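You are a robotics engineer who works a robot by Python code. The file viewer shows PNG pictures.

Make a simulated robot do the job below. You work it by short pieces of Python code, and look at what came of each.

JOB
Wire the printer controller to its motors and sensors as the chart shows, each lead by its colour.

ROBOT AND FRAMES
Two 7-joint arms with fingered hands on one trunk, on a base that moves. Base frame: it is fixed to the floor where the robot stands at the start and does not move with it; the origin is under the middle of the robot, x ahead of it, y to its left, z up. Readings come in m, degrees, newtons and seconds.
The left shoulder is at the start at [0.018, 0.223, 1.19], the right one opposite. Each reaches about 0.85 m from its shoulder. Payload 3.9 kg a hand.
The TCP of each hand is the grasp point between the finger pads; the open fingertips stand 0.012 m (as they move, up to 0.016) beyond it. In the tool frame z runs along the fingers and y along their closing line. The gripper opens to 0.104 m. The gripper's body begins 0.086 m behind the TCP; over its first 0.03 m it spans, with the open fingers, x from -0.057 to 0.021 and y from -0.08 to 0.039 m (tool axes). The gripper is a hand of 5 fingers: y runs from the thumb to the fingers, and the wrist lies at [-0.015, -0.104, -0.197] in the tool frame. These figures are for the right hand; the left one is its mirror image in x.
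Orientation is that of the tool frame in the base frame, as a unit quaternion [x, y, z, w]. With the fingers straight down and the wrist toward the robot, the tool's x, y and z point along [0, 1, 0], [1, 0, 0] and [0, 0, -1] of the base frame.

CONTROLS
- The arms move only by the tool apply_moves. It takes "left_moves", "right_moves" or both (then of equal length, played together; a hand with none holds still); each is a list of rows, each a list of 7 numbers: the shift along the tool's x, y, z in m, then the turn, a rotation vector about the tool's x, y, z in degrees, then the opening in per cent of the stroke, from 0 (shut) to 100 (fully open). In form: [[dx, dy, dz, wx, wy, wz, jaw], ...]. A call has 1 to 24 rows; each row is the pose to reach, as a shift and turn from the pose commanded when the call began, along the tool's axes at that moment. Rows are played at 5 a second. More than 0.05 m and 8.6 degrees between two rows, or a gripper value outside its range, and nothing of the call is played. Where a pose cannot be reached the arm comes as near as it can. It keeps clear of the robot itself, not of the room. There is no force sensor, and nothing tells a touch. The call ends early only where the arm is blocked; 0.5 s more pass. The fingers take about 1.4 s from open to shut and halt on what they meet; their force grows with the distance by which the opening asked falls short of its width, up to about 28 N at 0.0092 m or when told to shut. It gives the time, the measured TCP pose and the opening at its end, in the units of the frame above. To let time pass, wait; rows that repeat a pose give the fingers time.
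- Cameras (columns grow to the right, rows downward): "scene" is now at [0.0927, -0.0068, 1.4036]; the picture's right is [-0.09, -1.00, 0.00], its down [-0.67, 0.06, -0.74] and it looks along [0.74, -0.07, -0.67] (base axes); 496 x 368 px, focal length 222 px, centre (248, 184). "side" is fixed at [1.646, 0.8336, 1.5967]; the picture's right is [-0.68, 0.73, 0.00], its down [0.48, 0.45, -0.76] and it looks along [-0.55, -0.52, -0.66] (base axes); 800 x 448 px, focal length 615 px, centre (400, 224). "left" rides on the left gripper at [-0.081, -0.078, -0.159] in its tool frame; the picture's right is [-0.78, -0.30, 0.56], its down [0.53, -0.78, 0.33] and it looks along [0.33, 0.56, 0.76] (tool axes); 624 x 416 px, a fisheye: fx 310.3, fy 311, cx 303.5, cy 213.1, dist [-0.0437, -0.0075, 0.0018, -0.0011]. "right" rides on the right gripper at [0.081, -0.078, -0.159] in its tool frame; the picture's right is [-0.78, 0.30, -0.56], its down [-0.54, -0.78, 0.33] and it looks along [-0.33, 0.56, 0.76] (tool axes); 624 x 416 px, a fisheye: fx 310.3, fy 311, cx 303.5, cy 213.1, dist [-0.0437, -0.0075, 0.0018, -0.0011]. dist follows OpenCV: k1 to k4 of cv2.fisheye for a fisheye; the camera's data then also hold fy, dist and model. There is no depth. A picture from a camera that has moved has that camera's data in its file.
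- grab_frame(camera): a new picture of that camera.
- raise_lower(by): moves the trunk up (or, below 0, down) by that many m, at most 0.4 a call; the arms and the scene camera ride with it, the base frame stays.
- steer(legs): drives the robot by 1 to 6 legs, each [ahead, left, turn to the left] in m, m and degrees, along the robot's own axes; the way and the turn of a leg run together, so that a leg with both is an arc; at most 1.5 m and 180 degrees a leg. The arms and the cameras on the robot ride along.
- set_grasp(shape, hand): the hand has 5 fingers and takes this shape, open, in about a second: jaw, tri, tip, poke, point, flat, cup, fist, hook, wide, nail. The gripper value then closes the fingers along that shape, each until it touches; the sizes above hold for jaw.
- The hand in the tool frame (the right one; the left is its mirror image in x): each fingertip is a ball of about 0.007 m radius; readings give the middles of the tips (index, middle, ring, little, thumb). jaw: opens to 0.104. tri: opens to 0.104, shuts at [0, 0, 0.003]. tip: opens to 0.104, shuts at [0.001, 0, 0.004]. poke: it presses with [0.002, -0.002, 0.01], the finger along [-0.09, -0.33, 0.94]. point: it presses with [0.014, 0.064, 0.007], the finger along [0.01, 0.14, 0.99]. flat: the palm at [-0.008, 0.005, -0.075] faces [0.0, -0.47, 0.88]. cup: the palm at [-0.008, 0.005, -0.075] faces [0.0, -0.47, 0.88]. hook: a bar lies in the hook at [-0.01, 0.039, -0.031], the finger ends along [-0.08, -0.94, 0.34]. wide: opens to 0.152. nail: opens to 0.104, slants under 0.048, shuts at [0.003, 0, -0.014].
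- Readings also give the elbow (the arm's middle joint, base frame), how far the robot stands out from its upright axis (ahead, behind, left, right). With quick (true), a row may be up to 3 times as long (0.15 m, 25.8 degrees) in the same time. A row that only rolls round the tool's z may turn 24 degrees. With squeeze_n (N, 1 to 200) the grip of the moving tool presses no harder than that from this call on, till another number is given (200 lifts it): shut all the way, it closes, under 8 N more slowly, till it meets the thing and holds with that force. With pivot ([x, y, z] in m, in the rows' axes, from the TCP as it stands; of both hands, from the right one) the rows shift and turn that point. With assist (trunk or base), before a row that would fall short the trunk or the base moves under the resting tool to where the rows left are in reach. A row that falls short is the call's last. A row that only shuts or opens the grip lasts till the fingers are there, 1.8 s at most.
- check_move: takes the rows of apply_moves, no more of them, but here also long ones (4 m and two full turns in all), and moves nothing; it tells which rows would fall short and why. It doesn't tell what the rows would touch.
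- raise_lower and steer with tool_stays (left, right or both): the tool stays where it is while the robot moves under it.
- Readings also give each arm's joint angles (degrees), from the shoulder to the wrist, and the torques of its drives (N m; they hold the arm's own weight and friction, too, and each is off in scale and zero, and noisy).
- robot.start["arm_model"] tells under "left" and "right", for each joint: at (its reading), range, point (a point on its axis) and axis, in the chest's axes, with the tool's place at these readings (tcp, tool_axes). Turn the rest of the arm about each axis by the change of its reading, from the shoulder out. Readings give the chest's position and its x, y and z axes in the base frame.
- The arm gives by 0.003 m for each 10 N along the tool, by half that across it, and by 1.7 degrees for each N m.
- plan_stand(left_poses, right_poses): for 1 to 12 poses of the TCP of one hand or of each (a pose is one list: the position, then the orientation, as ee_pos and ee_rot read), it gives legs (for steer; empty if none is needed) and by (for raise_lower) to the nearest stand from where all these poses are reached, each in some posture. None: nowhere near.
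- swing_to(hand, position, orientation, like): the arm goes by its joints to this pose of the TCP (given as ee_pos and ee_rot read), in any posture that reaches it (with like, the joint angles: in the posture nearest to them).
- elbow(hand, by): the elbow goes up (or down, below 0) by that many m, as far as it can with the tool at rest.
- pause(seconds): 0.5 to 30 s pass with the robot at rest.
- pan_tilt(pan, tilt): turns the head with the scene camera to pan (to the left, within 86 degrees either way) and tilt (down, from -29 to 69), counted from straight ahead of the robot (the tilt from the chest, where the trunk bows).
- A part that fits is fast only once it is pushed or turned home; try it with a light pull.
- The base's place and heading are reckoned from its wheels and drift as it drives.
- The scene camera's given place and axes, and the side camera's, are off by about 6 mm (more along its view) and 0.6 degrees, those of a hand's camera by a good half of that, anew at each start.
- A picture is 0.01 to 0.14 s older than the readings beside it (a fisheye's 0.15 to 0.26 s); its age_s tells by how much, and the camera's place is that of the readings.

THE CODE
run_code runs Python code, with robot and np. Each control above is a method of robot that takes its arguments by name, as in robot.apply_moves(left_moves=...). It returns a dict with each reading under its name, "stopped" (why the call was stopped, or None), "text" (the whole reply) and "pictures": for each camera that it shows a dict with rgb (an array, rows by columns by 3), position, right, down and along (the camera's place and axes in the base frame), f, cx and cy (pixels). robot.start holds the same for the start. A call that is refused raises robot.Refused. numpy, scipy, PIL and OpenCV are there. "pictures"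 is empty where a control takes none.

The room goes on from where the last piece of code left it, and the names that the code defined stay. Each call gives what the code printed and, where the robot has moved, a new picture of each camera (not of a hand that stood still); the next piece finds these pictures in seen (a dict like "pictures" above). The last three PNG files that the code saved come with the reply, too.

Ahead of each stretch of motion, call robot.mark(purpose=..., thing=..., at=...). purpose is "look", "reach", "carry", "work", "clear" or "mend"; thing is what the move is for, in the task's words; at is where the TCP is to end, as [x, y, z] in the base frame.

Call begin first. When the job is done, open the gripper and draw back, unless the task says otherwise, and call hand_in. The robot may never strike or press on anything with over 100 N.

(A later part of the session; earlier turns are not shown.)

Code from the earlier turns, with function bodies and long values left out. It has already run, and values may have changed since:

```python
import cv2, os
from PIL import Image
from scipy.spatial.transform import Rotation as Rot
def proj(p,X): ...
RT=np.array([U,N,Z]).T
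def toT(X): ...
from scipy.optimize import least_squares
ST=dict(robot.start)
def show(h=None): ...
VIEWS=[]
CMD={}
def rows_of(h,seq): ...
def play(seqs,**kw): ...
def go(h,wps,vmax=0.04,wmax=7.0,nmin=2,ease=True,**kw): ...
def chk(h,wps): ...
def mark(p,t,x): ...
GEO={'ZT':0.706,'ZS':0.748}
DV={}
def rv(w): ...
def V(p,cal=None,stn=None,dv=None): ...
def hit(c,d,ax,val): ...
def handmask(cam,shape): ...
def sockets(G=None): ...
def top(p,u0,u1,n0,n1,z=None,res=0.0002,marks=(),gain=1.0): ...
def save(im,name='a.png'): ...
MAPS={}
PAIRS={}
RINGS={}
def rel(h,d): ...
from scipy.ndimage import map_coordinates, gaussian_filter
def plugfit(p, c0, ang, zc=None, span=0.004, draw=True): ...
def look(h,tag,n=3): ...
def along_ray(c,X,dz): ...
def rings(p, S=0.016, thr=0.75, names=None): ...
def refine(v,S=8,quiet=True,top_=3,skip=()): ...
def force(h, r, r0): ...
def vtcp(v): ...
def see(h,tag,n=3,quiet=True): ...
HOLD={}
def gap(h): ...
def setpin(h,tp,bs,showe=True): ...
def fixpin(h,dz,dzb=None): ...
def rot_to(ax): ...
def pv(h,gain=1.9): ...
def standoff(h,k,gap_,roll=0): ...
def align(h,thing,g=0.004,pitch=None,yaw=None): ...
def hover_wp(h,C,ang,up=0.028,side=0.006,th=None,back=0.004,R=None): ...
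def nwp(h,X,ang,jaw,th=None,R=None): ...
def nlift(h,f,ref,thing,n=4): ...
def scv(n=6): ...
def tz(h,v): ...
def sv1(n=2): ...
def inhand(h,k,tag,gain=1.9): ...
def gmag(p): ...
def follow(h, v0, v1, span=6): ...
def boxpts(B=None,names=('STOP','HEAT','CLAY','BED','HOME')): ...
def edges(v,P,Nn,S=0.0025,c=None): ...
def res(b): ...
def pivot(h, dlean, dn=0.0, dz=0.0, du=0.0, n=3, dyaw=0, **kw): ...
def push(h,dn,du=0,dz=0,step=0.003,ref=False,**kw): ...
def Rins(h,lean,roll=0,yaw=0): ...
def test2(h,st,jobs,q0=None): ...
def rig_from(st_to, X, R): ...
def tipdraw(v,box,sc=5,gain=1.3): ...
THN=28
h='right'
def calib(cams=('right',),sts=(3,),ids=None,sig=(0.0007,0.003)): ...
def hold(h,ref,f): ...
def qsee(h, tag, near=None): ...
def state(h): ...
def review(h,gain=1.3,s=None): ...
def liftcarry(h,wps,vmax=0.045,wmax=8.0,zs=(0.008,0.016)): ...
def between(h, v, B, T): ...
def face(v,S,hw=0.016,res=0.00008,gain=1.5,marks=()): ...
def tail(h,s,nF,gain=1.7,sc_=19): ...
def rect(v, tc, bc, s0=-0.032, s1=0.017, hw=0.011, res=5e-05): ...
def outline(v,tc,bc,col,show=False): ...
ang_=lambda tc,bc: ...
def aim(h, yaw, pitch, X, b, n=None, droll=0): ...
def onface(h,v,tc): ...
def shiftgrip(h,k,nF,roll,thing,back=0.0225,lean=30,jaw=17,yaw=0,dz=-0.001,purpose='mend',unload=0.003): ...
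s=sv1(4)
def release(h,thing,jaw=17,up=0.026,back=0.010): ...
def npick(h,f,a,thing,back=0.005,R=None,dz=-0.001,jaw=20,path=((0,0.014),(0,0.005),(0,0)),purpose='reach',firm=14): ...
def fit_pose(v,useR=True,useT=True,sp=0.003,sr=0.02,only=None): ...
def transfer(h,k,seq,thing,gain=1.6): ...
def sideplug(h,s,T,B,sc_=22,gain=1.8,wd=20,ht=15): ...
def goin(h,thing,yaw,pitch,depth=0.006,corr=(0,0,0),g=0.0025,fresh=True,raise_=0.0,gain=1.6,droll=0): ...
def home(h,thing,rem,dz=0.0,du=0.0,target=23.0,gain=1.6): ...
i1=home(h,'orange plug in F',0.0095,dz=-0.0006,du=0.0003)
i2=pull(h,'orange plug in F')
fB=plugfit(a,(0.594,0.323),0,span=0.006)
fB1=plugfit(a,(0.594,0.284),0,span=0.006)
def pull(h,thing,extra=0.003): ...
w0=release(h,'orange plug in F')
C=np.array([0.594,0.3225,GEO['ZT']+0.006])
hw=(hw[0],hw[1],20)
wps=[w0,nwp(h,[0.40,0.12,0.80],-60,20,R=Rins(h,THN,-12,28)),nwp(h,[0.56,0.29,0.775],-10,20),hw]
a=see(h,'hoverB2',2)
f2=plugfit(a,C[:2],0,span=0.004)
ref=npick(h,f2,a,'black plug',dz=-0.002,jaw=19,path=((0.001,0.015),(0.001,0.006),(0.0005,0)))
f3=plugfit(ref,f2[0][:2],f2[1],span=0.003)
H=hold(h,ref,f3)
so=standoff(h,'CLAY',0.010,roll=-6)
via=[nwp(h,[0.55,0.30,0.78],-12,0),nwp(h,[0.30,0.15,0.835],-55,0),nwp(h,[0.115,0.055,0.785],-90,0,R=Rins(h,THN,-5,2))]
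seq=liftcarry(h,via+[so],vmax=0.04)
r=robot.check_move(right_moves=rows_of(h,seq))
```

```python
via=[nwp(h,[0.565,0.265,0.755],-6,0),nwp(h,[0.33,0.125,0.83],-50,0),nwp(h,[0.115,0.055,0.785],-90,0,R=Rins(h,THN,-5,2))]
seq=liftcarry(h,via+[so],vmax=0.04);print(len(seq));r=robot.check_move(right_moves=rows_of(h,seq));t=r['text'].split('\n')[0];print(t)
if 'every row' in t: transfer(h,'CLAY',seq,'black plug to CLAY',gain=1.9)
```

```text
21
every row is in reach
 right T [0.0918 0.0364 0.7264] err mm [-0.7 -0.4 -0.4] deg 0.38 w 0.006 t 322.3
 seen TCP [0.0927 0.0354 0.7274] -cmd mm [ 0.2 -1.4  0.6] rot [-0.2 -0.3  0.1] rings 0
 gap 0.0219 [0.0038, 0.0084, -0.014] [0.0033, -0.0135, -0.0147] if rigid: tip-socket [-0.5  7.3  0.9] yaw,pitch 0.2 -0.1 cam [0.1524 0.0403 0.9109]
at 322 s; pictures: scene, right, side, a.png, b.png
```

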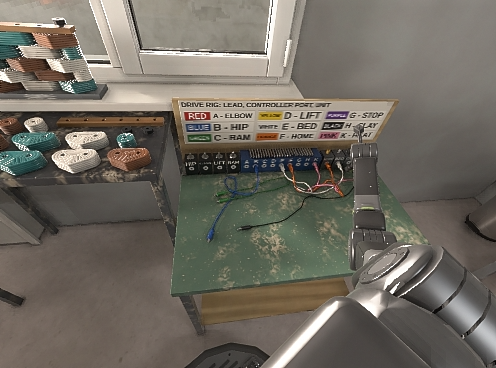

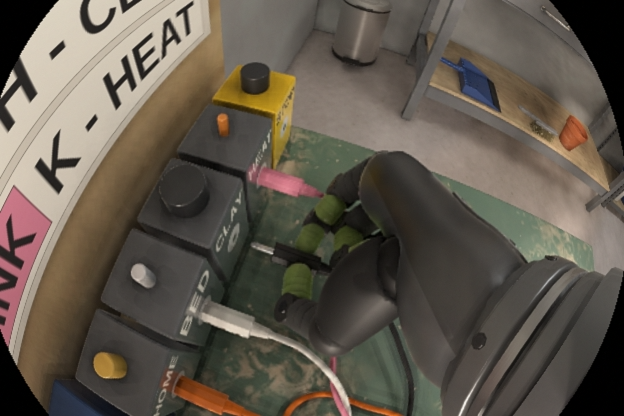

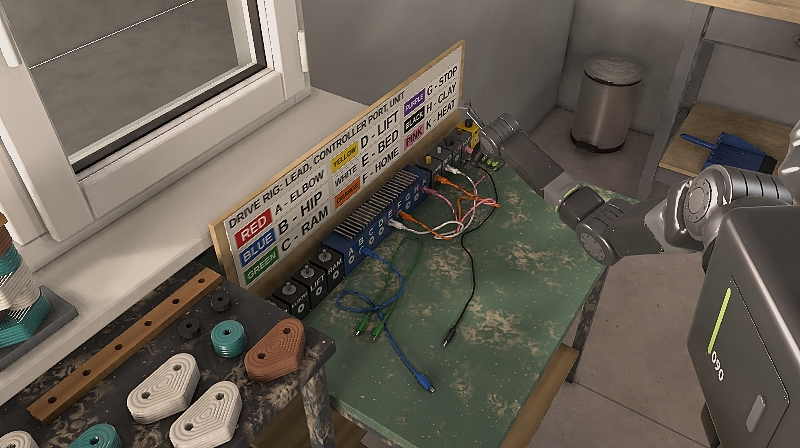

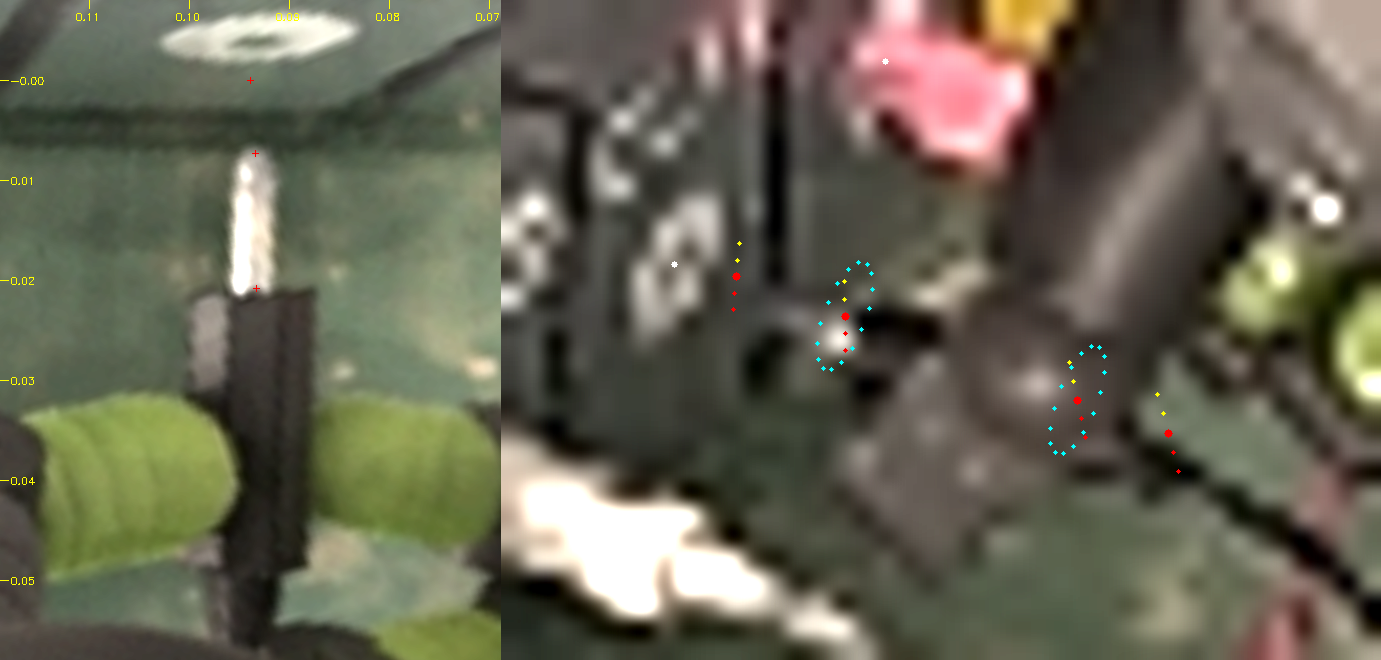

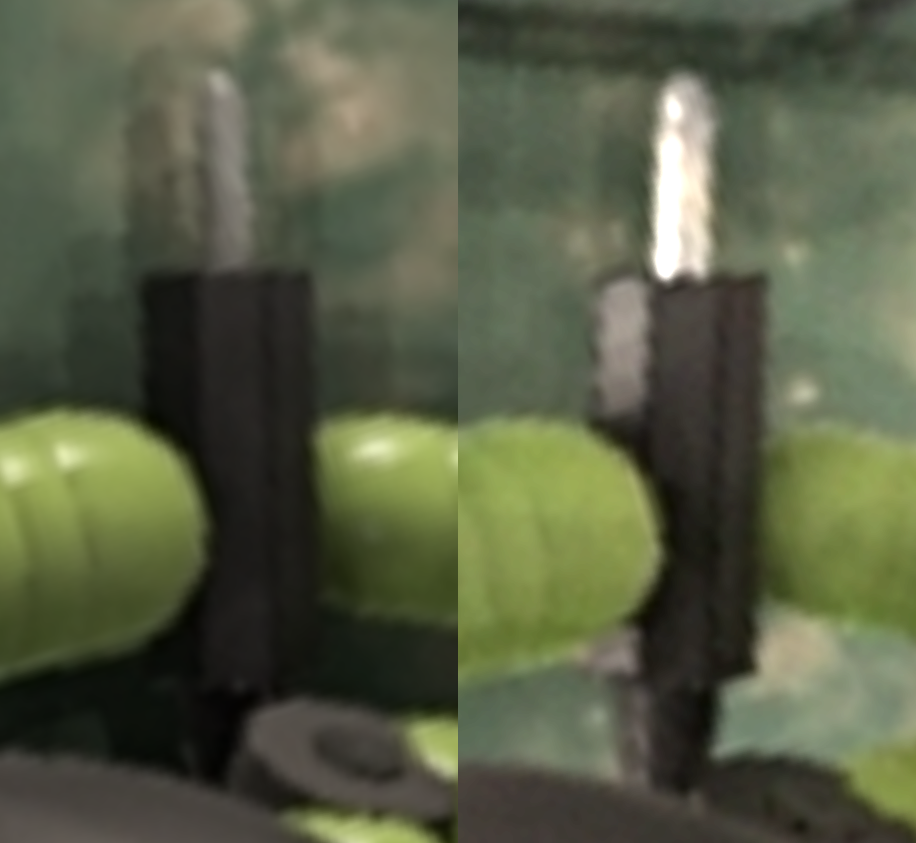

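```python
v=H['v'];print([(i,VIEWS[i]['tag'],len(m[0]),(m[2]*1000).round(1)) for (i,j),m in PAIRS.items() if j==v['id']],DV[v['id']]*1000)
print({k:(o[1],o[2].tolist()) for k,o in rings(v,S=0.008,thr=0.7).items()})
mp=MAPS[v['id']];print(mp[1].sum())
save(np.hstack([top(v,-0.05,0.25,-0.01,0.3,z=GEO['ZT'],res=0.0006,gain=1.6),top(VIEWS[86],-0.05,0.25,-0.01,0.3,z=GEO['ZT'],res=0.0006,gain=1.3)]))
```

```text
[] [0. 0. 0. 0. 0. 0.]
{'STOP': (0.83, [-4.1, -3.9]), 'HEAT': (0.73, [-5.0, -4.9]), 'CLAY': (0.9, [-6.2, -4.3])}
10790
at 322 s; pictures: a.png
```

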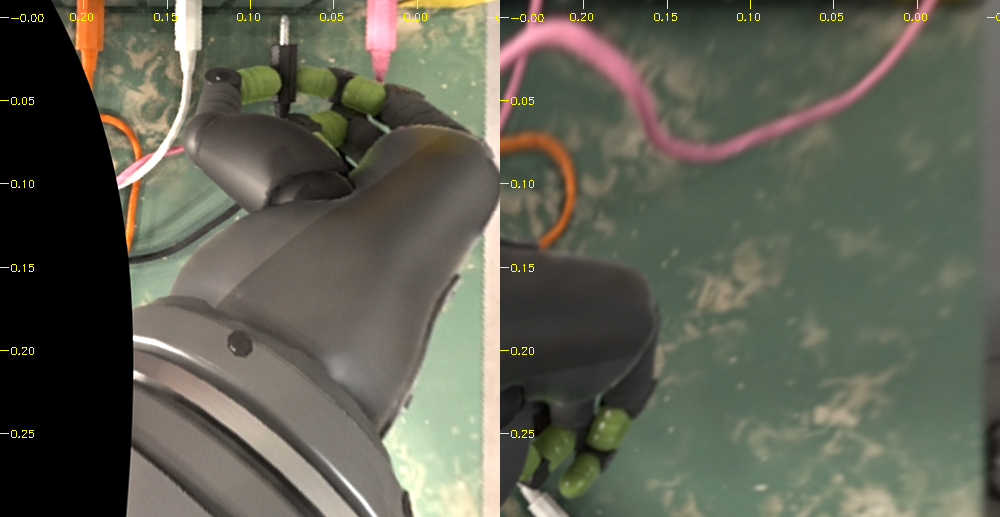

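```python
BOX=dict(ZB=0.7725,w=0.042,D=0.046)
good=[x for x in VIEWS if x['cam']=='right' and x['stance']==3 and V(x)['position'][0]<0.3 and sum(len(m[0]) for k,m in PAIRS.items() if k[1]==x['id'])>60];print([(x['id'],x['tag']) for x in good])
for it in range(2):
    P_,N_,K_=boxpts();obs=[(V(x),edges(x,P_,N_,S=0.0015)) for x in good]
    def res(b):
        P,Nn,_=boxpts(dict(zip(BOX,b)));o=[]
        for c,E in obs:
            for i,e in E.items(): X=hit(c,e[0],2,b[0]);o.append((X-P[i][4])@Nn[i]*1000)
        return np.concatenate(o)
    s_=least_squares(res,list(BOX.values()),x_scale=.001,loss='soft_l1',f_scale=.3);print(s_.x,np.median(abs(res(s_.x))),len(res(s_.x)));BOX=dict(zip(BOX,s_.x))
def refine2(v,thr=0.8):
    # rings, table and the tops of the five small boxes together
    i0=v['id'];SK=sockets();P,Nn,K=boxpts();prs=[(hit(V(VIEWS[i]),m[0],2,GEO['ZT']),m[1]) for (i,j),m in PAIRS.items() if j==i0];E={}
    def res(d):
        c=V(v,dv=d);out=[d/np.r_[[.002]*3,[.008]*3]]
        for X,dd in prs:
            e=(X-c['position'])@c['R'];out.append(((e/np.linalg.norm(e,axis=1)[:,None]-dd)*c['f']/0.6).ravel())
        for k,o_ in RINGS[i0].items():
            e=(SK[k]-c['position'])@c['R'];out.append((e/np.linalg.norm(e)-o_[0])*c['f']/0.25)
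        for i,e in E.items(): out.append((hit(c,e[0],2,BOX['ZB'])-P[i][4])@Nn[i]/0.0003)
        return np.concatenate(out)
    for it in range(4):
        RINGS[i0]=rings(v,S=(0.009,0.003,0.002,0.002)[it],thr=thr)
        if it: E=edges(v,P,Nn,S=(0,0.0022,0.0015,0.001)[it])
        s_=least_squares(res,DV.get(i0,np.zeros(6)),x_scale=.001,loss='soft_l1',f_scale=1.5);DV[i0]=s_.x
    p,Rt=vtcp(v);v['bias']=p-v['cmd'];print(' refit -cmd mm',(v['bias']*1000).round(1),'dv',(DV[i0]*1000).round(1),'rings',list(RINGS[i0]),'edges',len(E),'rms',np.sqrt(np.mean(s_.fun**2)).round(2))
refine2(v);T,B,y_,p_=state(h);print((T-sockets()['CLAY'])*1000,y_,p_);S=sockets()['CLAY'];c=V(v);zc=H['zc']=T[2]
im=top(v,S[0]-0.025,S[0]+0.025,-0.008,0.06,z=zc,res=0.0001,gain=1.9,marks=[S,T,along_ray(c,B,zc-B[2])])[:660];save(np.hstack([im,sideplug(h,H['s'],T,B,gain=2.4)]),'a.png')
P_,N_,K_=boxpts();save(top(v,-0.03,0.22,-0.055,0.012,z=BOX['ZB'],res=0.0002,gain=1.6,marks=P_[:,[0,4,8]].reshape(-1,3)),'b.png')
```

```text
[(115, 'in'), (116, 'in3'), (117, 'in4'), (122, 'regrip'), (123, 'push'), (124, 'push'), (125, 'pull')]
[0.7722 0.0427 0.0458] 0.3271819363464302 234
[0.7721 0.0429 0.0457] 0.36214200980672073 250
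 refit -cmd mm [ 0.4  2.6 -0.1] dv [ -0.4   1.6   0.3  -0.2  19.5 -10.5] rings ['STOP', 'CLAY'] edges 18 rms 1.41
[-0.2064 11.0784 -0.4488] 0.17709101418461462 -1.2753373869499733
at 322 s; pictures: a.png, b.png
```

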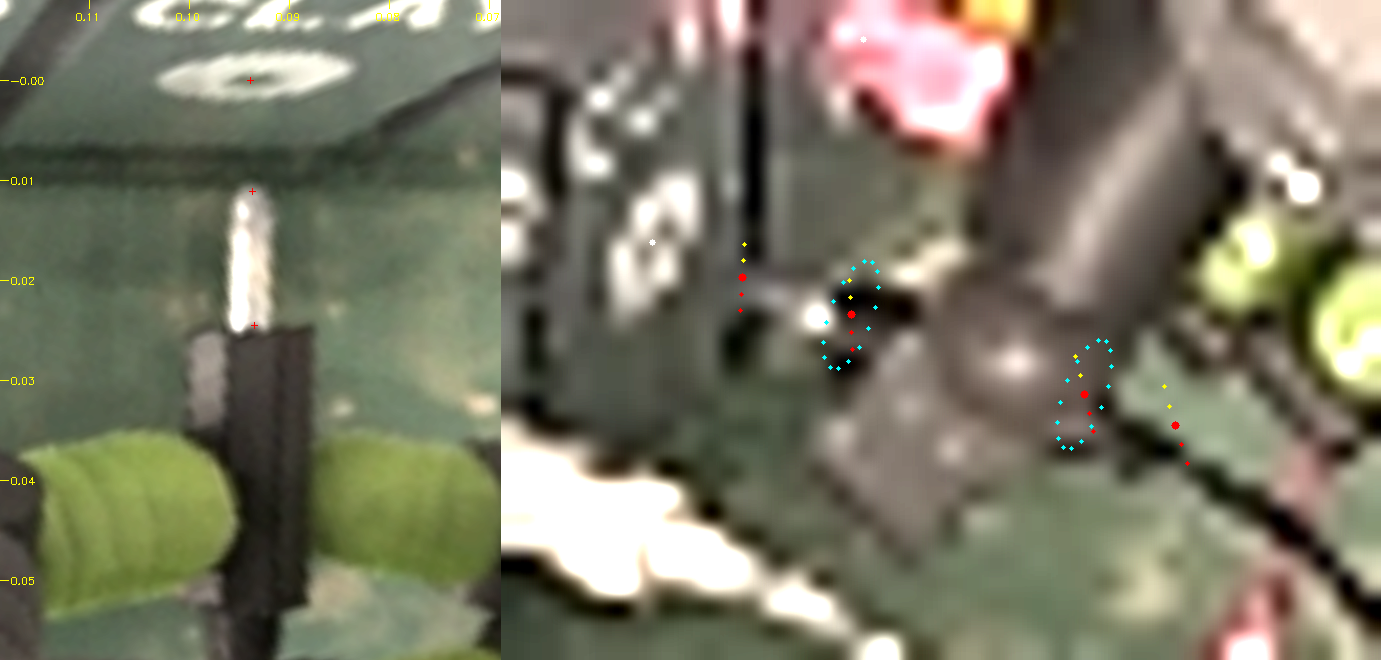

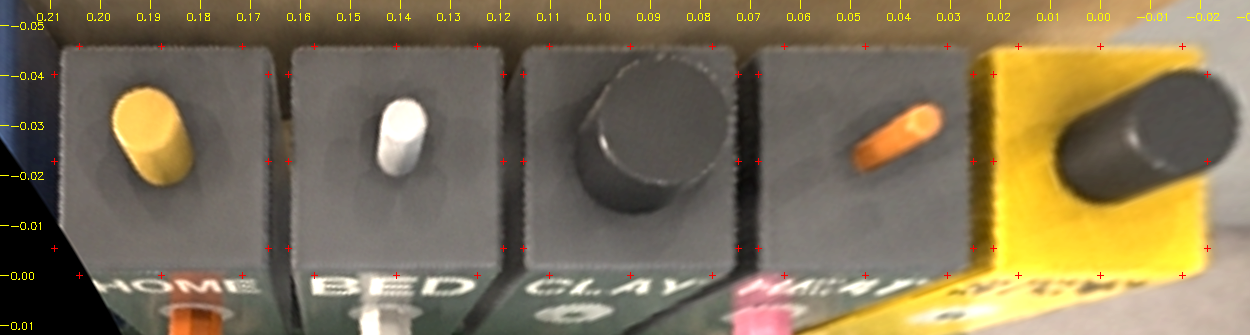

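```python
_see0=see
def see(h,tag,n=3,quiet=True):
    v=look(h,tag,n);refine(v,quiet=quiet);p,Rt=vtcp(v);v['cmd']=toT(CMD[h][0]);v['bias']=p-v['cmd'];nt=sum(len(m[0]) for k,m in PAIRS.items() if k[1]==v['id']);cp=V(v)['position']
    if nt<60 and cp[0]<0.3 and cp[1]<0.12 and cp[1]>-0.06: refine2(v);p,Rt=vtcp(v)
    print(' seen TCP',p,'-cmd mm',(v['bias']*1000).round(1),'rot',np.degrees(Rot.from_matrix(Rt@(RT.T@CMD[h][1]).T).as_rotvec()).round(1),'rings',len(RINGS[v['id']]),'table',nt);return v
setpin(h,(251,186),(250,328),showe=False);fixpin(h,-0.7,-1.7);goin(h,'black plug into CLAY',yaw=-0.8,pitch=3.0,gain=1.9)
```

```text
tip-socket [-0.3 10.5 -1.1]
 follow [ 0.4  0.1 -1.4] [ 0.4  0.1 -1.4] 0.61 0.61
 crept [-0.  0.  0.]
 tip-socket [-0.3 10.5 -1.1]
 right T [0.0931 0.0241 0.7295] err mm [0.7 3.2 0. ] deg 0.17 w 0.007 t 323.9
 force [ -1.1 -11.4  -1.8] gap 0.0208
 refit -cmd mm [-1.2  3.5  2.5] dv [ 1.5  2.5 -3.4 12.3  2.  -4.9] rings [] edges 9 rms 1.17
 seen TCP [0.0912 0.0244 0.7319] -cmd mm [-1.2  3.5  2.5] rot [-0.1  0.6  0.2] rings 0 table 0
 tip-socket [-1.5 -4.9  3.2]
at 324 s; pictures: scene, right, side, a.png
```

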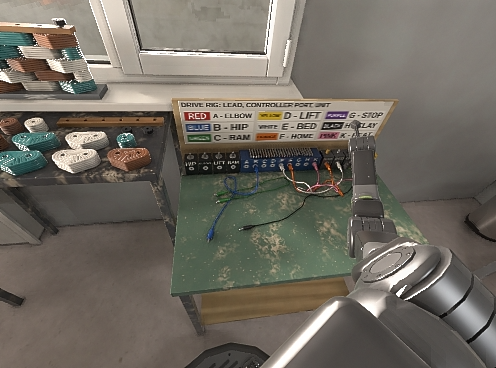

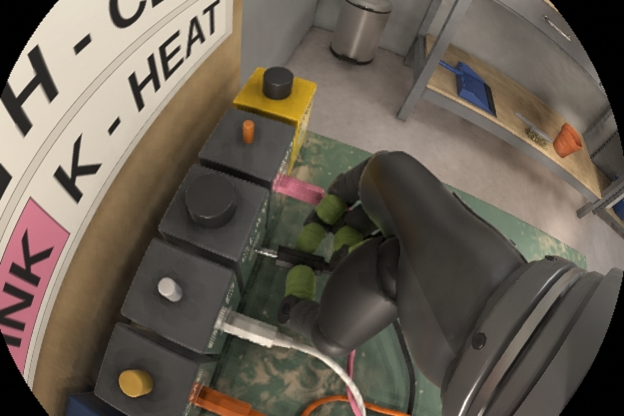

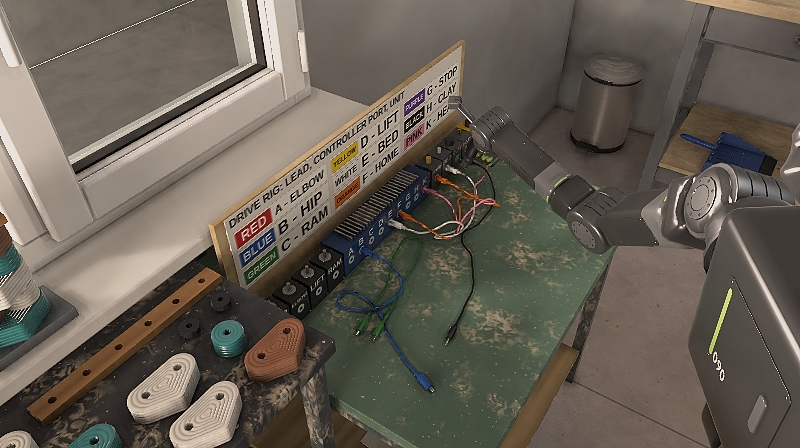

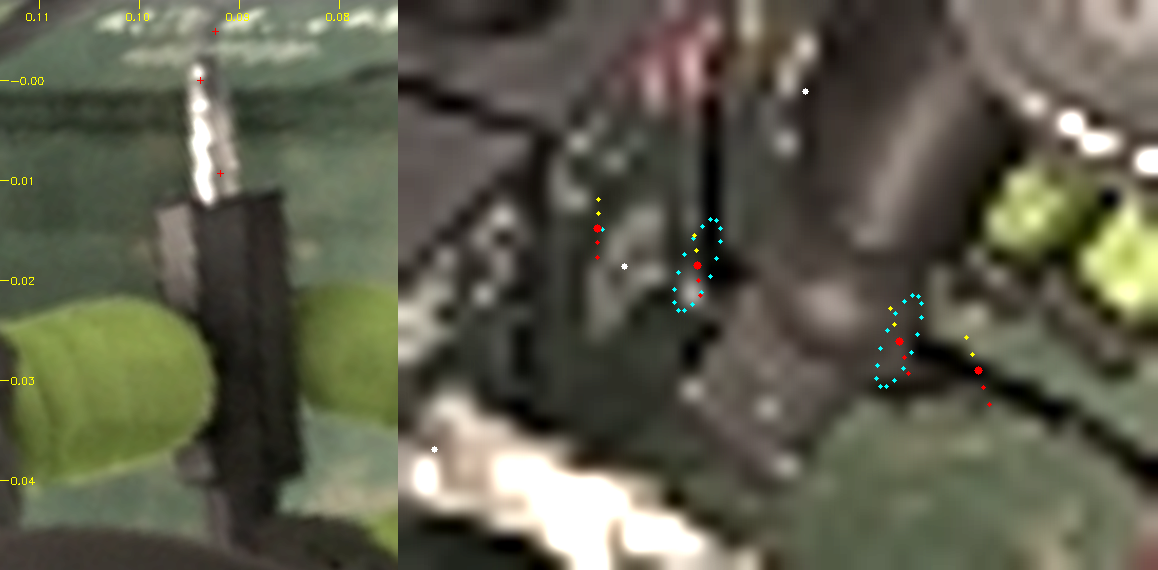

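```python
def edgefit(v,d0=None,S0=0.005,use_tab=True):
    # pose from the box tops: a coarse shift by the edge strength first, then edge by edge
    i0=v['id'];P,Nn,K=boxpts();SK=sockets();DV[i0]=np.zeros(6) if d0 is None else d0.copy();c=V(v)
    g=np.log(gaussian_filter(v['rgb'].astype(np.float32),(0.9,0.9,0))+12);gm=np.sqrt(np.linalg.norm(np.stack(np.gradient(g,axis=(0,1)),-1).reshape(*g.shape[:2],6),axis=-1));hm=handmask(v['cam'],v['rgb'].shape)>0
    X=P.reshape(-1,3);q=proj(c,X);ok=(q[:,0]>12)&(q[:,0]<610)&(q[:,1]>12)&(q[:,1]<400)&((X-c['position'])@c['along']>0.03);X=X[ok]
    def sc(du,dn): q=proj(c,X+[du,dn,0]);return map_coordinates(gm,[q[:,1],q[:,0]],order=1,mode='nearest').mean()
    gs=np.arange(-S0,S0+1e-6,0.0005);du,dn=max(((a_,b_) for a_ in gs[abs(gs)<0.0031] for b_ in gs),key=lambda t:sc(*t))
    d=DV[i0].copy();d[3:]+=c['R'].T@np.cross([0,0,-1.],[-du,-dn,0])/(c['position'][2]-BOX['ZB']);DV[i0]=d
    prs=[(hit(V(VIEWS[i]),m[0],2,GEO['ZT']),m[1]) for (i,j),m in PAIRS.items() if j==i0 and use_tab];RINGS[i0]={}
    def res(d):
        c=V(v,dv=d);out=[d/np.r_[[.002]*3,[.01]*3]]
        for X,dd in prs:
            e=(X-c['position'])@c['R'];out.append(((e/np.linalg.norm(e,axis=1)[:,None]-dd)*c['f']/0.6).ravel())
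        for k,o_ in RINGS[i0].items():
            e=(SK[k]-c['position'])@c['R'];out.append((e/np.linalg.norm(e)-o_[0])*c['f']/0.25)
        for i,e in E.items(): out.append((hit(c,e[0],2,BOX['ZB'])-P[i][4])@Nn[i]/0.0003)
        return np.concatenate(out)
    for it in range(3):
        E=edges(v,P,Nn,S=(0.002,0.0015,0.0012)[it]);RINGS[i0]=rings(v,S=0.003,thr=0.8);s_=least_squares(res,DV[i0],x_scale=.001,loss='soft_l1',f_scale=1.5);DV[i0]=s_.x
    p,Rt=vtcp(v);v['bias']=p-v['cmd'];print(' edge fit shift',round(du*1e3,1),round(dn*1e3,1),'-cmd mm',(v['bias']*1000).round(1),'dv',(DV[i0]*1000).round(1),'rings',list(RINGS[i0]),'edges',len(E),'rms',np.sqrt(np.mean(s_.fun**2)).round(2))
vi=H['v'];edgefit(vi);refine2=edgefit
P_,N_,K_=boxpts();save(top(vi,-0.03,0.22,-0.055,0.012,z=BOX['ZB'],res=0.0002,gain=1.6,marks=P_[:,[0,4,8]].reshape(-1,3)),'b.png')
ss=dict(seen['side']);ss.update(cam='side',stance=-1,id=-5);print(V(vi)['position'])
save(np.hstack([pv(h,2.2),sideplug(h,ss,S+[0,0,0],S+[0,0.0142,0],sc_=19,gain=2.6)]),'a.png')
```

```text
edge fit shift -2.0 -4.0 -cmd mm [-0.3  6.  -0.7] dv [ 0.8  1.9 -0.5 -6.9 13.6 -5. ] rings [] edges 17 rms 0.68
[0.152  0.0195 0.9121]
at 324 s; pictures: b.png, a.png
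```

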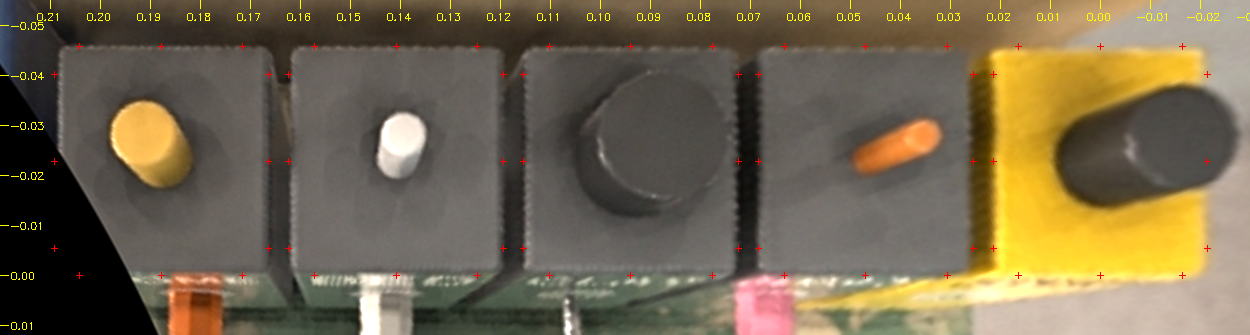

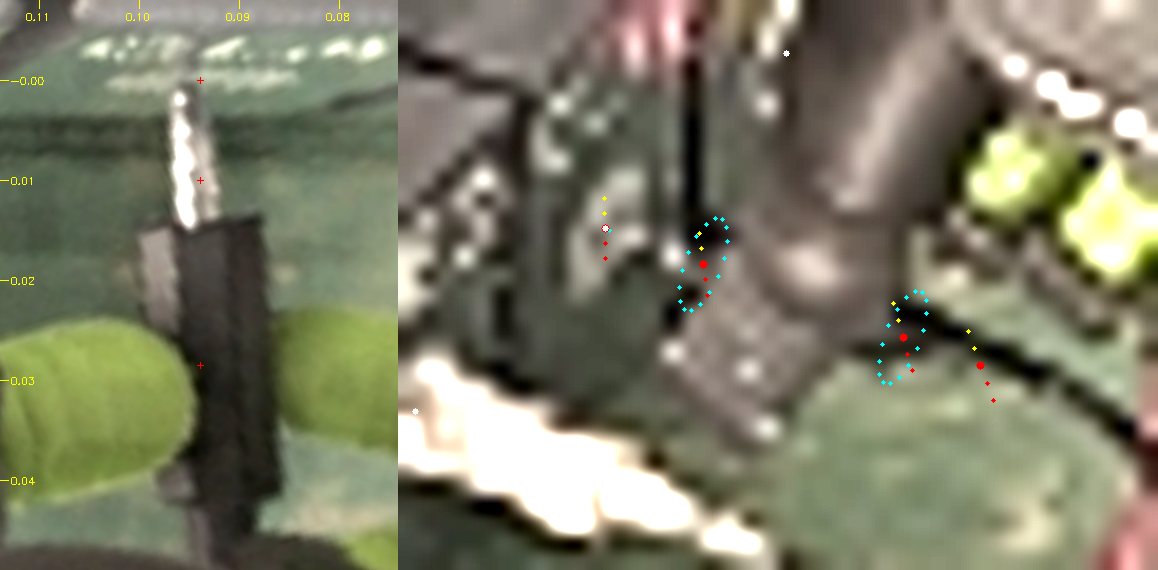

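```python
s4=sv1(3);print(ST['time_s']);v0=VIEWS[vi['id']-2];print(v0['tag']);edgefit(v0,DV[v0['id']]);c0=V(v0);print((c0['position']+c0['R']@H['tip0']-S)*1000,(c0['position']+c0['R']@H['tipc']-S)*1000)
q=proj(V(s4),S);q0=q.round().astype(int);bx=(q0[0]-7,q0[1]-8,q0[0]+13,q0[1]+9);ims=[]
for x,g_ in((s,1.3),(H['s'],2.0),(s4,2.6)):
    im=np.clip(np.array(Image.fromarray(x['rgb']).crop(bx).resize((500,425),Image.NEAREST))*g_,0,255).astype(np.uint8)
    for X in(S,S+[0,0.0142,0]): p_=(proj(V(s4),X)+.5-bx[:2])*25;cv2.circle(im,(int(p_[0]),int(p_[1])),3,(255,0,0),-1)
    ims.append(im)
save(np.hstack(ims),'a.png');save(np.hstack([np.clip(rect(x,H['tipc'],H['basec'],s0=-0.04,s1=0.019,hw=0.014,res=0.00007)*g_,0,255).astype(np.uint8) for x,g_ in((H['ref'],1.5),(v0,2.4),(vi,2.6))]),'b.png')
```

```text
323.9
CLAYstand
 edge fit shift -0.0 0.5 -cmd mm [0.4 2.7 0.2] dv [ -0.9   1.5   0.1  -0.2  22.7 -12.3] rings ['STOP', 'CLAY'] edges 18 rms 1.73
[-0.1892 11.1347 -0.2699] [-0.3281 10.5369 -0.9719]
at 324 s; pictures: a.png, b.png
```

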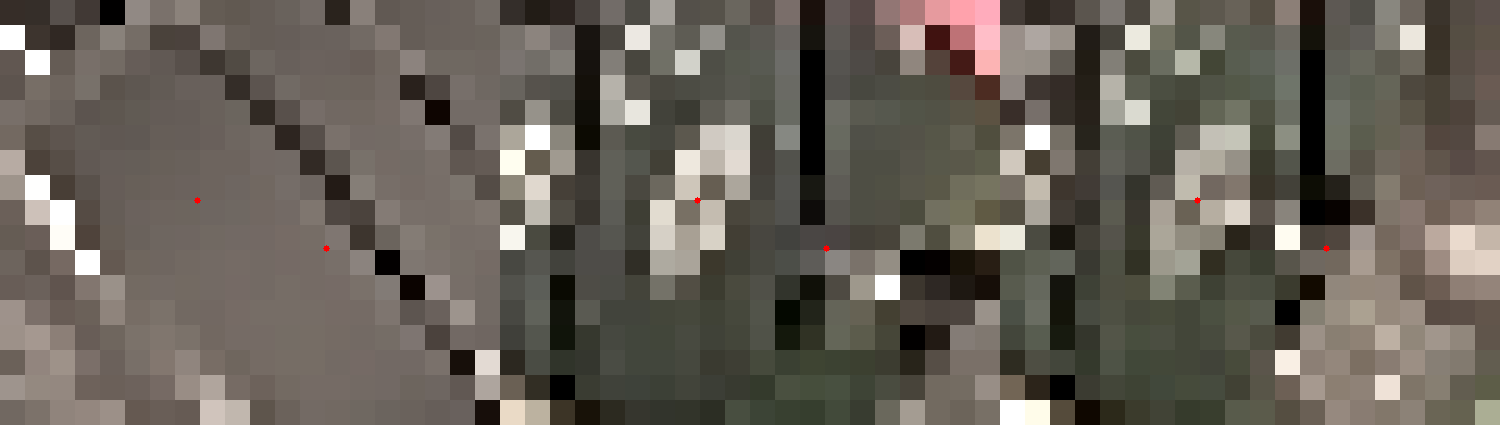

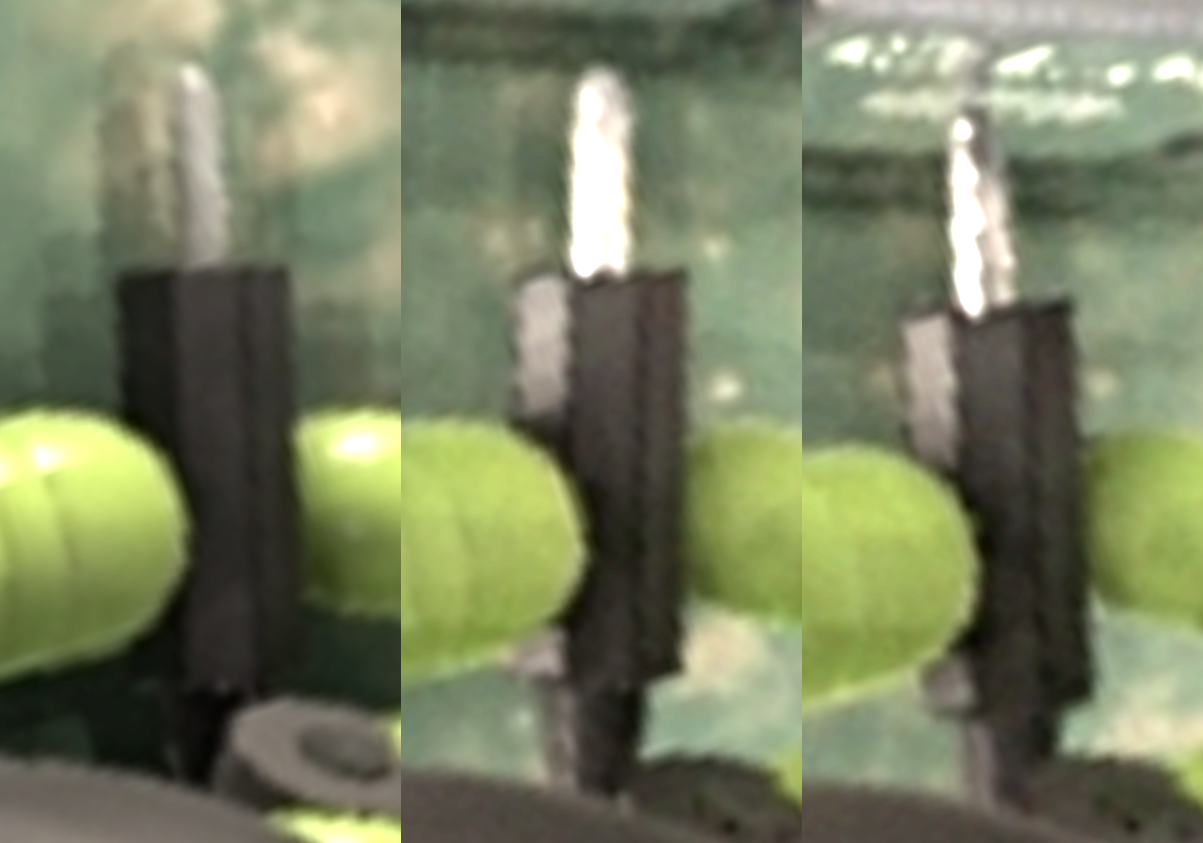

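```python
R=CMD[h][1];mark('mend','black plug into CLAY',rel(h,[0,0.0075,0]));r=play({h:[(rel(h,[0,0.004,0]),R,0),(rel(h,[0,0.0075,0]),R,0)]});print(force(h,r,H['r0']),gap(h))
v=look(h,'eased',2);v['cmd']=toT(CMD[h][0]);edgefit(v,DV[vi['id']]);H['v']=v;s4=sv1(3)
save(np.hstack([pv(h,2.2),sideplug(h,s4,S+[0,0.001,0],S+[0,0.0152,0],sc_=19,gain=2.6)]),'a.png');print(ST['time_s'])
```

```text
right T [0.0925 0.0267 0.7288] err mm [ 0.  -1.7 -0.7] deg 0.4 w 0.0065 t 324.9
[ 0.  -0.3 -0.5] 0.0212
 edge fit shift 1.0 2.0 -cmd mm [ 1.8  0.4 -0.7] dv [-0.1  2.3  0.3  3.   7.8 -1.3] rings ['CLAY'] edges 18 rms 1.25
324.9
at 325 s; pictures: scene, right, side, a.png
```

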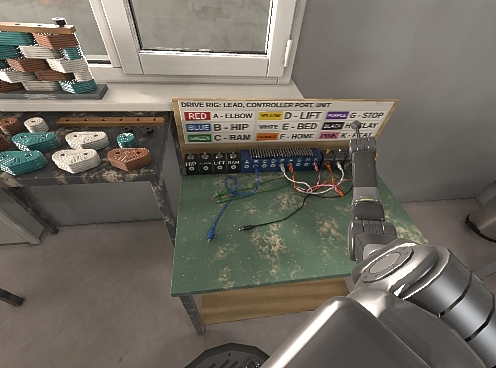

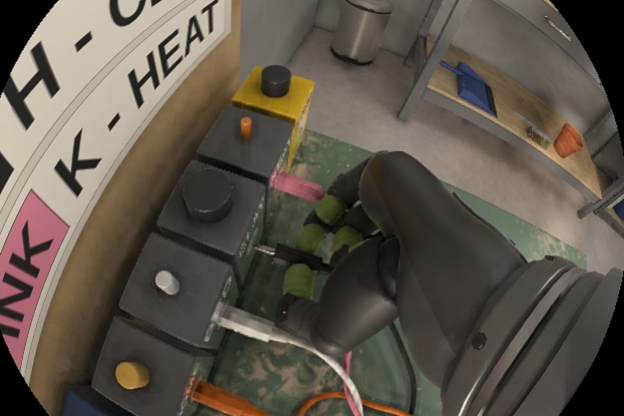

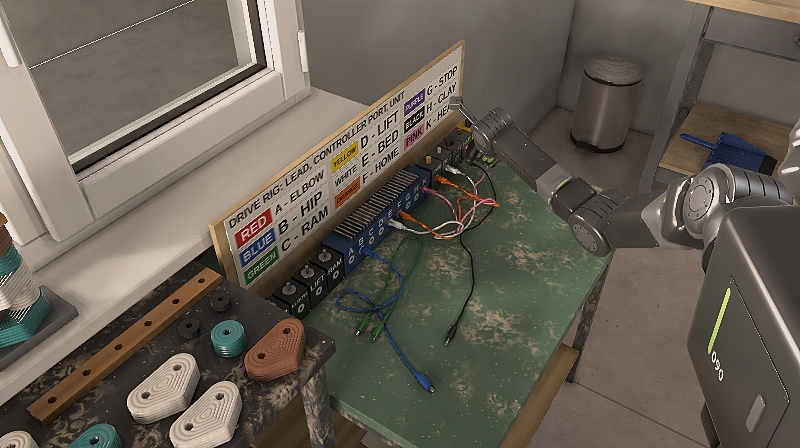

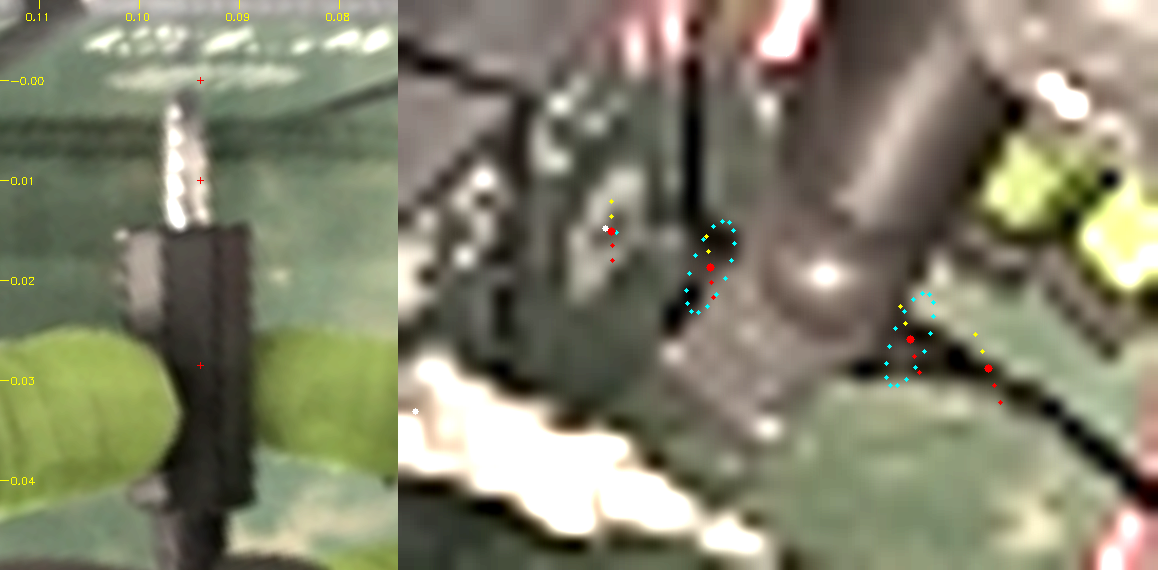

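```python
R=CMD[h][1];mark('mend','black plug into CLAY',rel(h,[-0.002,-0.004,-0.001]));r=play({h:[(rel(h,d),R,0) for d in([-0.002,0,-0.001],[-0.002,-0.002,-0.001],[-0.002,-0.0045,-0.001])]});H['F']=force(h,r,H['r0']);print(H['F'],gap(h))
vi=v;v=look(h,'in',2);v['cmd']=toT(CMD[h][0]);edgefit(v,DV[vi['id']]);H['v']=v;s4=sv1(2)
save(np.hstack([pv(h,2.2),sideplug(h,s4,S+[0,-0.002,0],S+[0,0.0122,0],sc_=19,gain=2.6)]),'a.png');print(ST['time_s'])
```

```text
right T [0.091  0.0243 0.7283] err mm [ 0.5  0.4 -0.2] deg 0.23 w 0.0068 t 326.0
[-1.2 -2.5 -0.2] 0.0209
 edge fit shift -0.5 -1.5 -cmd mm [ 1.1  2.8 -0.1] dv [ 0.7  2.7 -1.   1.9 13.5 -5.4] rings [] edges 18 rms 1.14
326.0
at 326 s; pictures: scene, right, side, a.png
```

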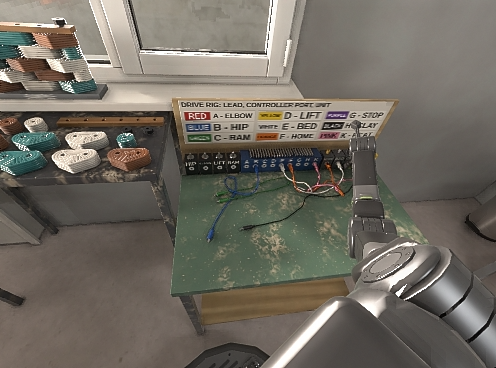

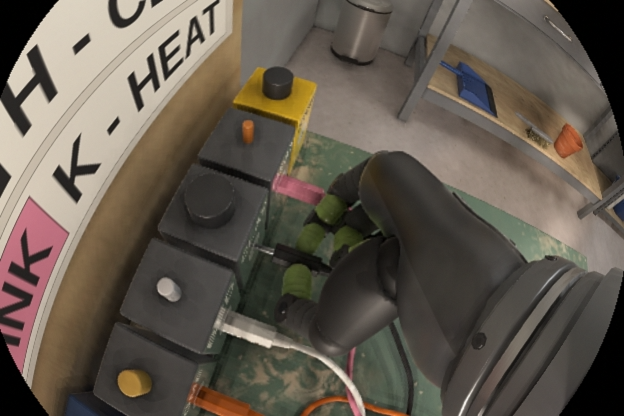

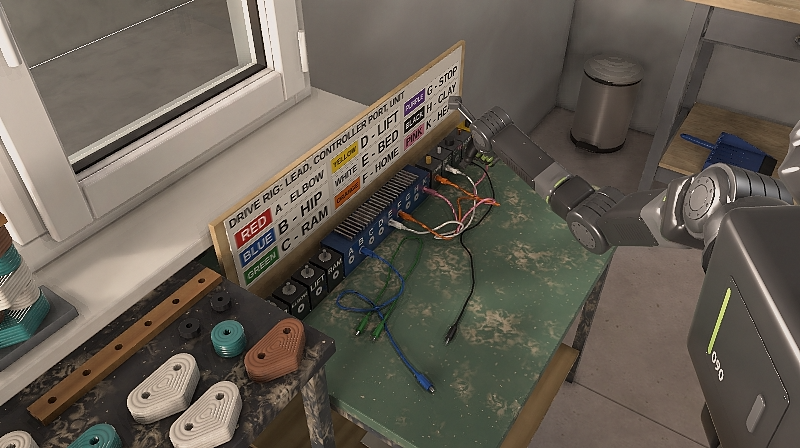

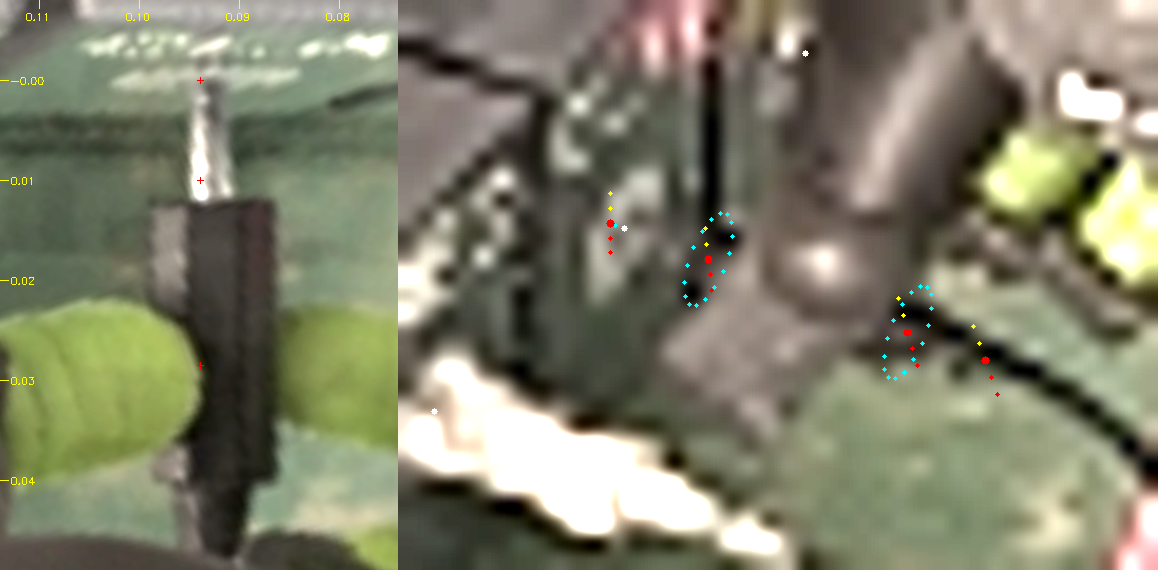

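```python
R=CMD[h][1];mark('work','black plug into CLAY',rel(h,[0.0004,-0.005,-0.0006]));r=play({h:[(rel(h,d),R,0) for d in([0.0003,-0.002,-0.0006],[0.0004,-0.005,-0.0006])]});H['F']=force(h,r,H['r0']);print(H['F'],gap(h))
def see(h,tag,n=3,quiet=True):
    v=look(h,tag,n);refine(v,quiet=quiet);p,Rt=vtcp(v);v['cmd']=toT(CMD[h][0]);v['bias']=p-v['cmd'];nt=sum(len(m[0]) for k,m in PAIRS.items() if k[1]==v['id']);cp=V(v)['position']
    if nt<60 and cp[0]<0.3 and cp[1]<0.12 and cp[1]>-0.06: edgefit(v,S0=0.006,use_tab=nt>25);p,Rt=vtcp(v)
    print(' seen TCP',p,'-cmd mm',(v['bias']*1000).round(1),'rot',np.degrees(Rot.from_matrix(Rt@(RT.T@CMD[h][1]).T).as_rotvec()).round(1),'rings',len(RINGS[v['id']]),'table',nt);return v
if -H['F'][1]<8: i1=home(h,'black plug in CLAY',0.009,gain=2.2)
else: H['v']=see(h,'in',1);i1=pv(h,2.2)
save(i1)
```

```text
right T [0.0904 0.0195 0.73  ] err mm [-0.4  0.7  2.1] deg 0.37 w 0.0068 t 326.9
[-0.9 -5.5 -0.3] 0.0222
 right T [0.0906 0.0107 0.728 ] err mm [-0.2  6.6  0.1] deg 0.19 w 0.0065 t 328.2
 force [ -5.8 -23.   -1.6] gap 0.0227
 edge fit shift -1.0 -4.5 -cmd mm [ 0.7 11.3 -0.3] dv [ 3.9  0.9 -0.3 -8.1  0.7 -6.2] rings [] edges 17 rms 0.91
 seen TCP [0.0915 0.0154 0.7276] -cmd mm [ 0.7 11.3 -0.3] rot [ 0.4 -0.6 -0.1] rings 0 table 0
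at 328 s; pictures: scene, right, side, a.png
```

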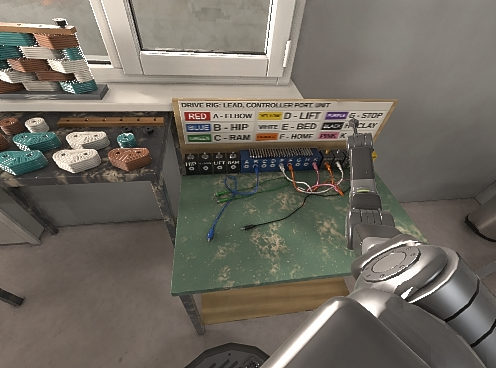

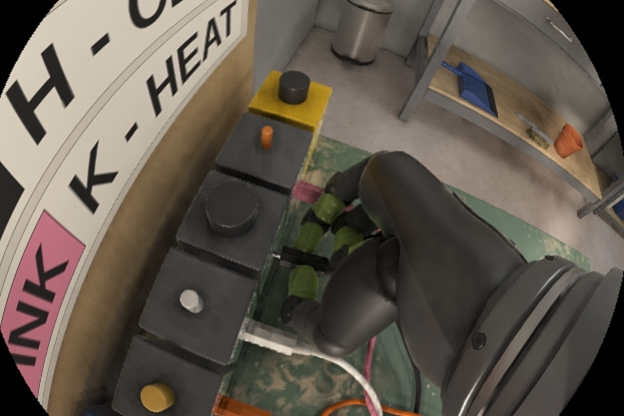

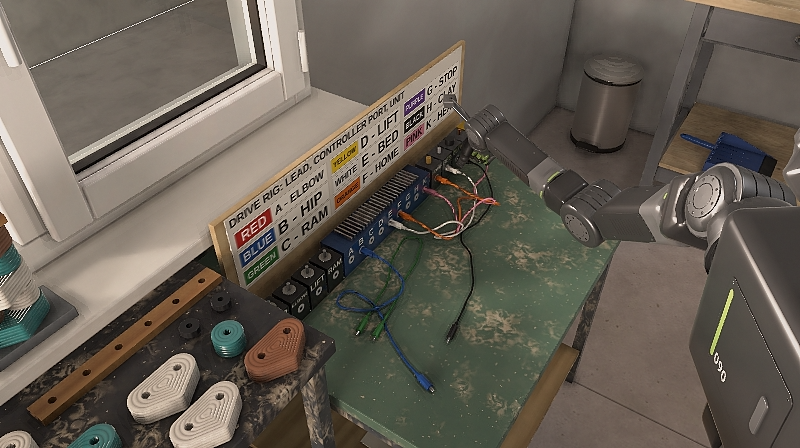

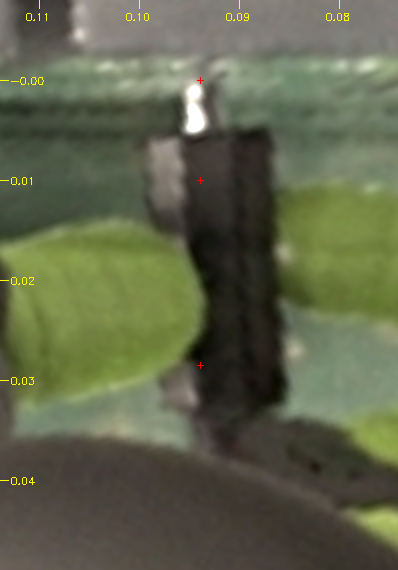

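```python
R=CMD[h][1];r=play({h:[(rel(h,d),R,0) for d in([0.0015,0.001,0],[0.003,0,0.0003],[0.003,-0.002,0.0003])]});H['F']=force(h,r,H['r0']);print(H['F'],gap(h));H['v']=see(h,'push',1);i2=pv(h,2.2);save(np.hstack([i1,i2]))
```

```text
right T [0.0916 0.007  0.7282] err mm [-2.2  4.9  0. ] deg 0.37 w 0.0063 t 329.2
[  0.5 -19.1  -1. ] 0.0225
 edge fit shift -1.0 -4.0 -cmd mm [-1.7  7.7 -1.1] dv [ 1.3  3.2 -0.4  5.6 13.1 -3. ] rings [] edges 15 rms 0.94
 seen TCP [0.0921 0.0098 0.7271] -cmd mm [-1.7  7.7 -1.1] rot [ 0.4  0.4 -0.5] rings 0 table 0
at 329 s; pictures: scene, right, side, a.png
```

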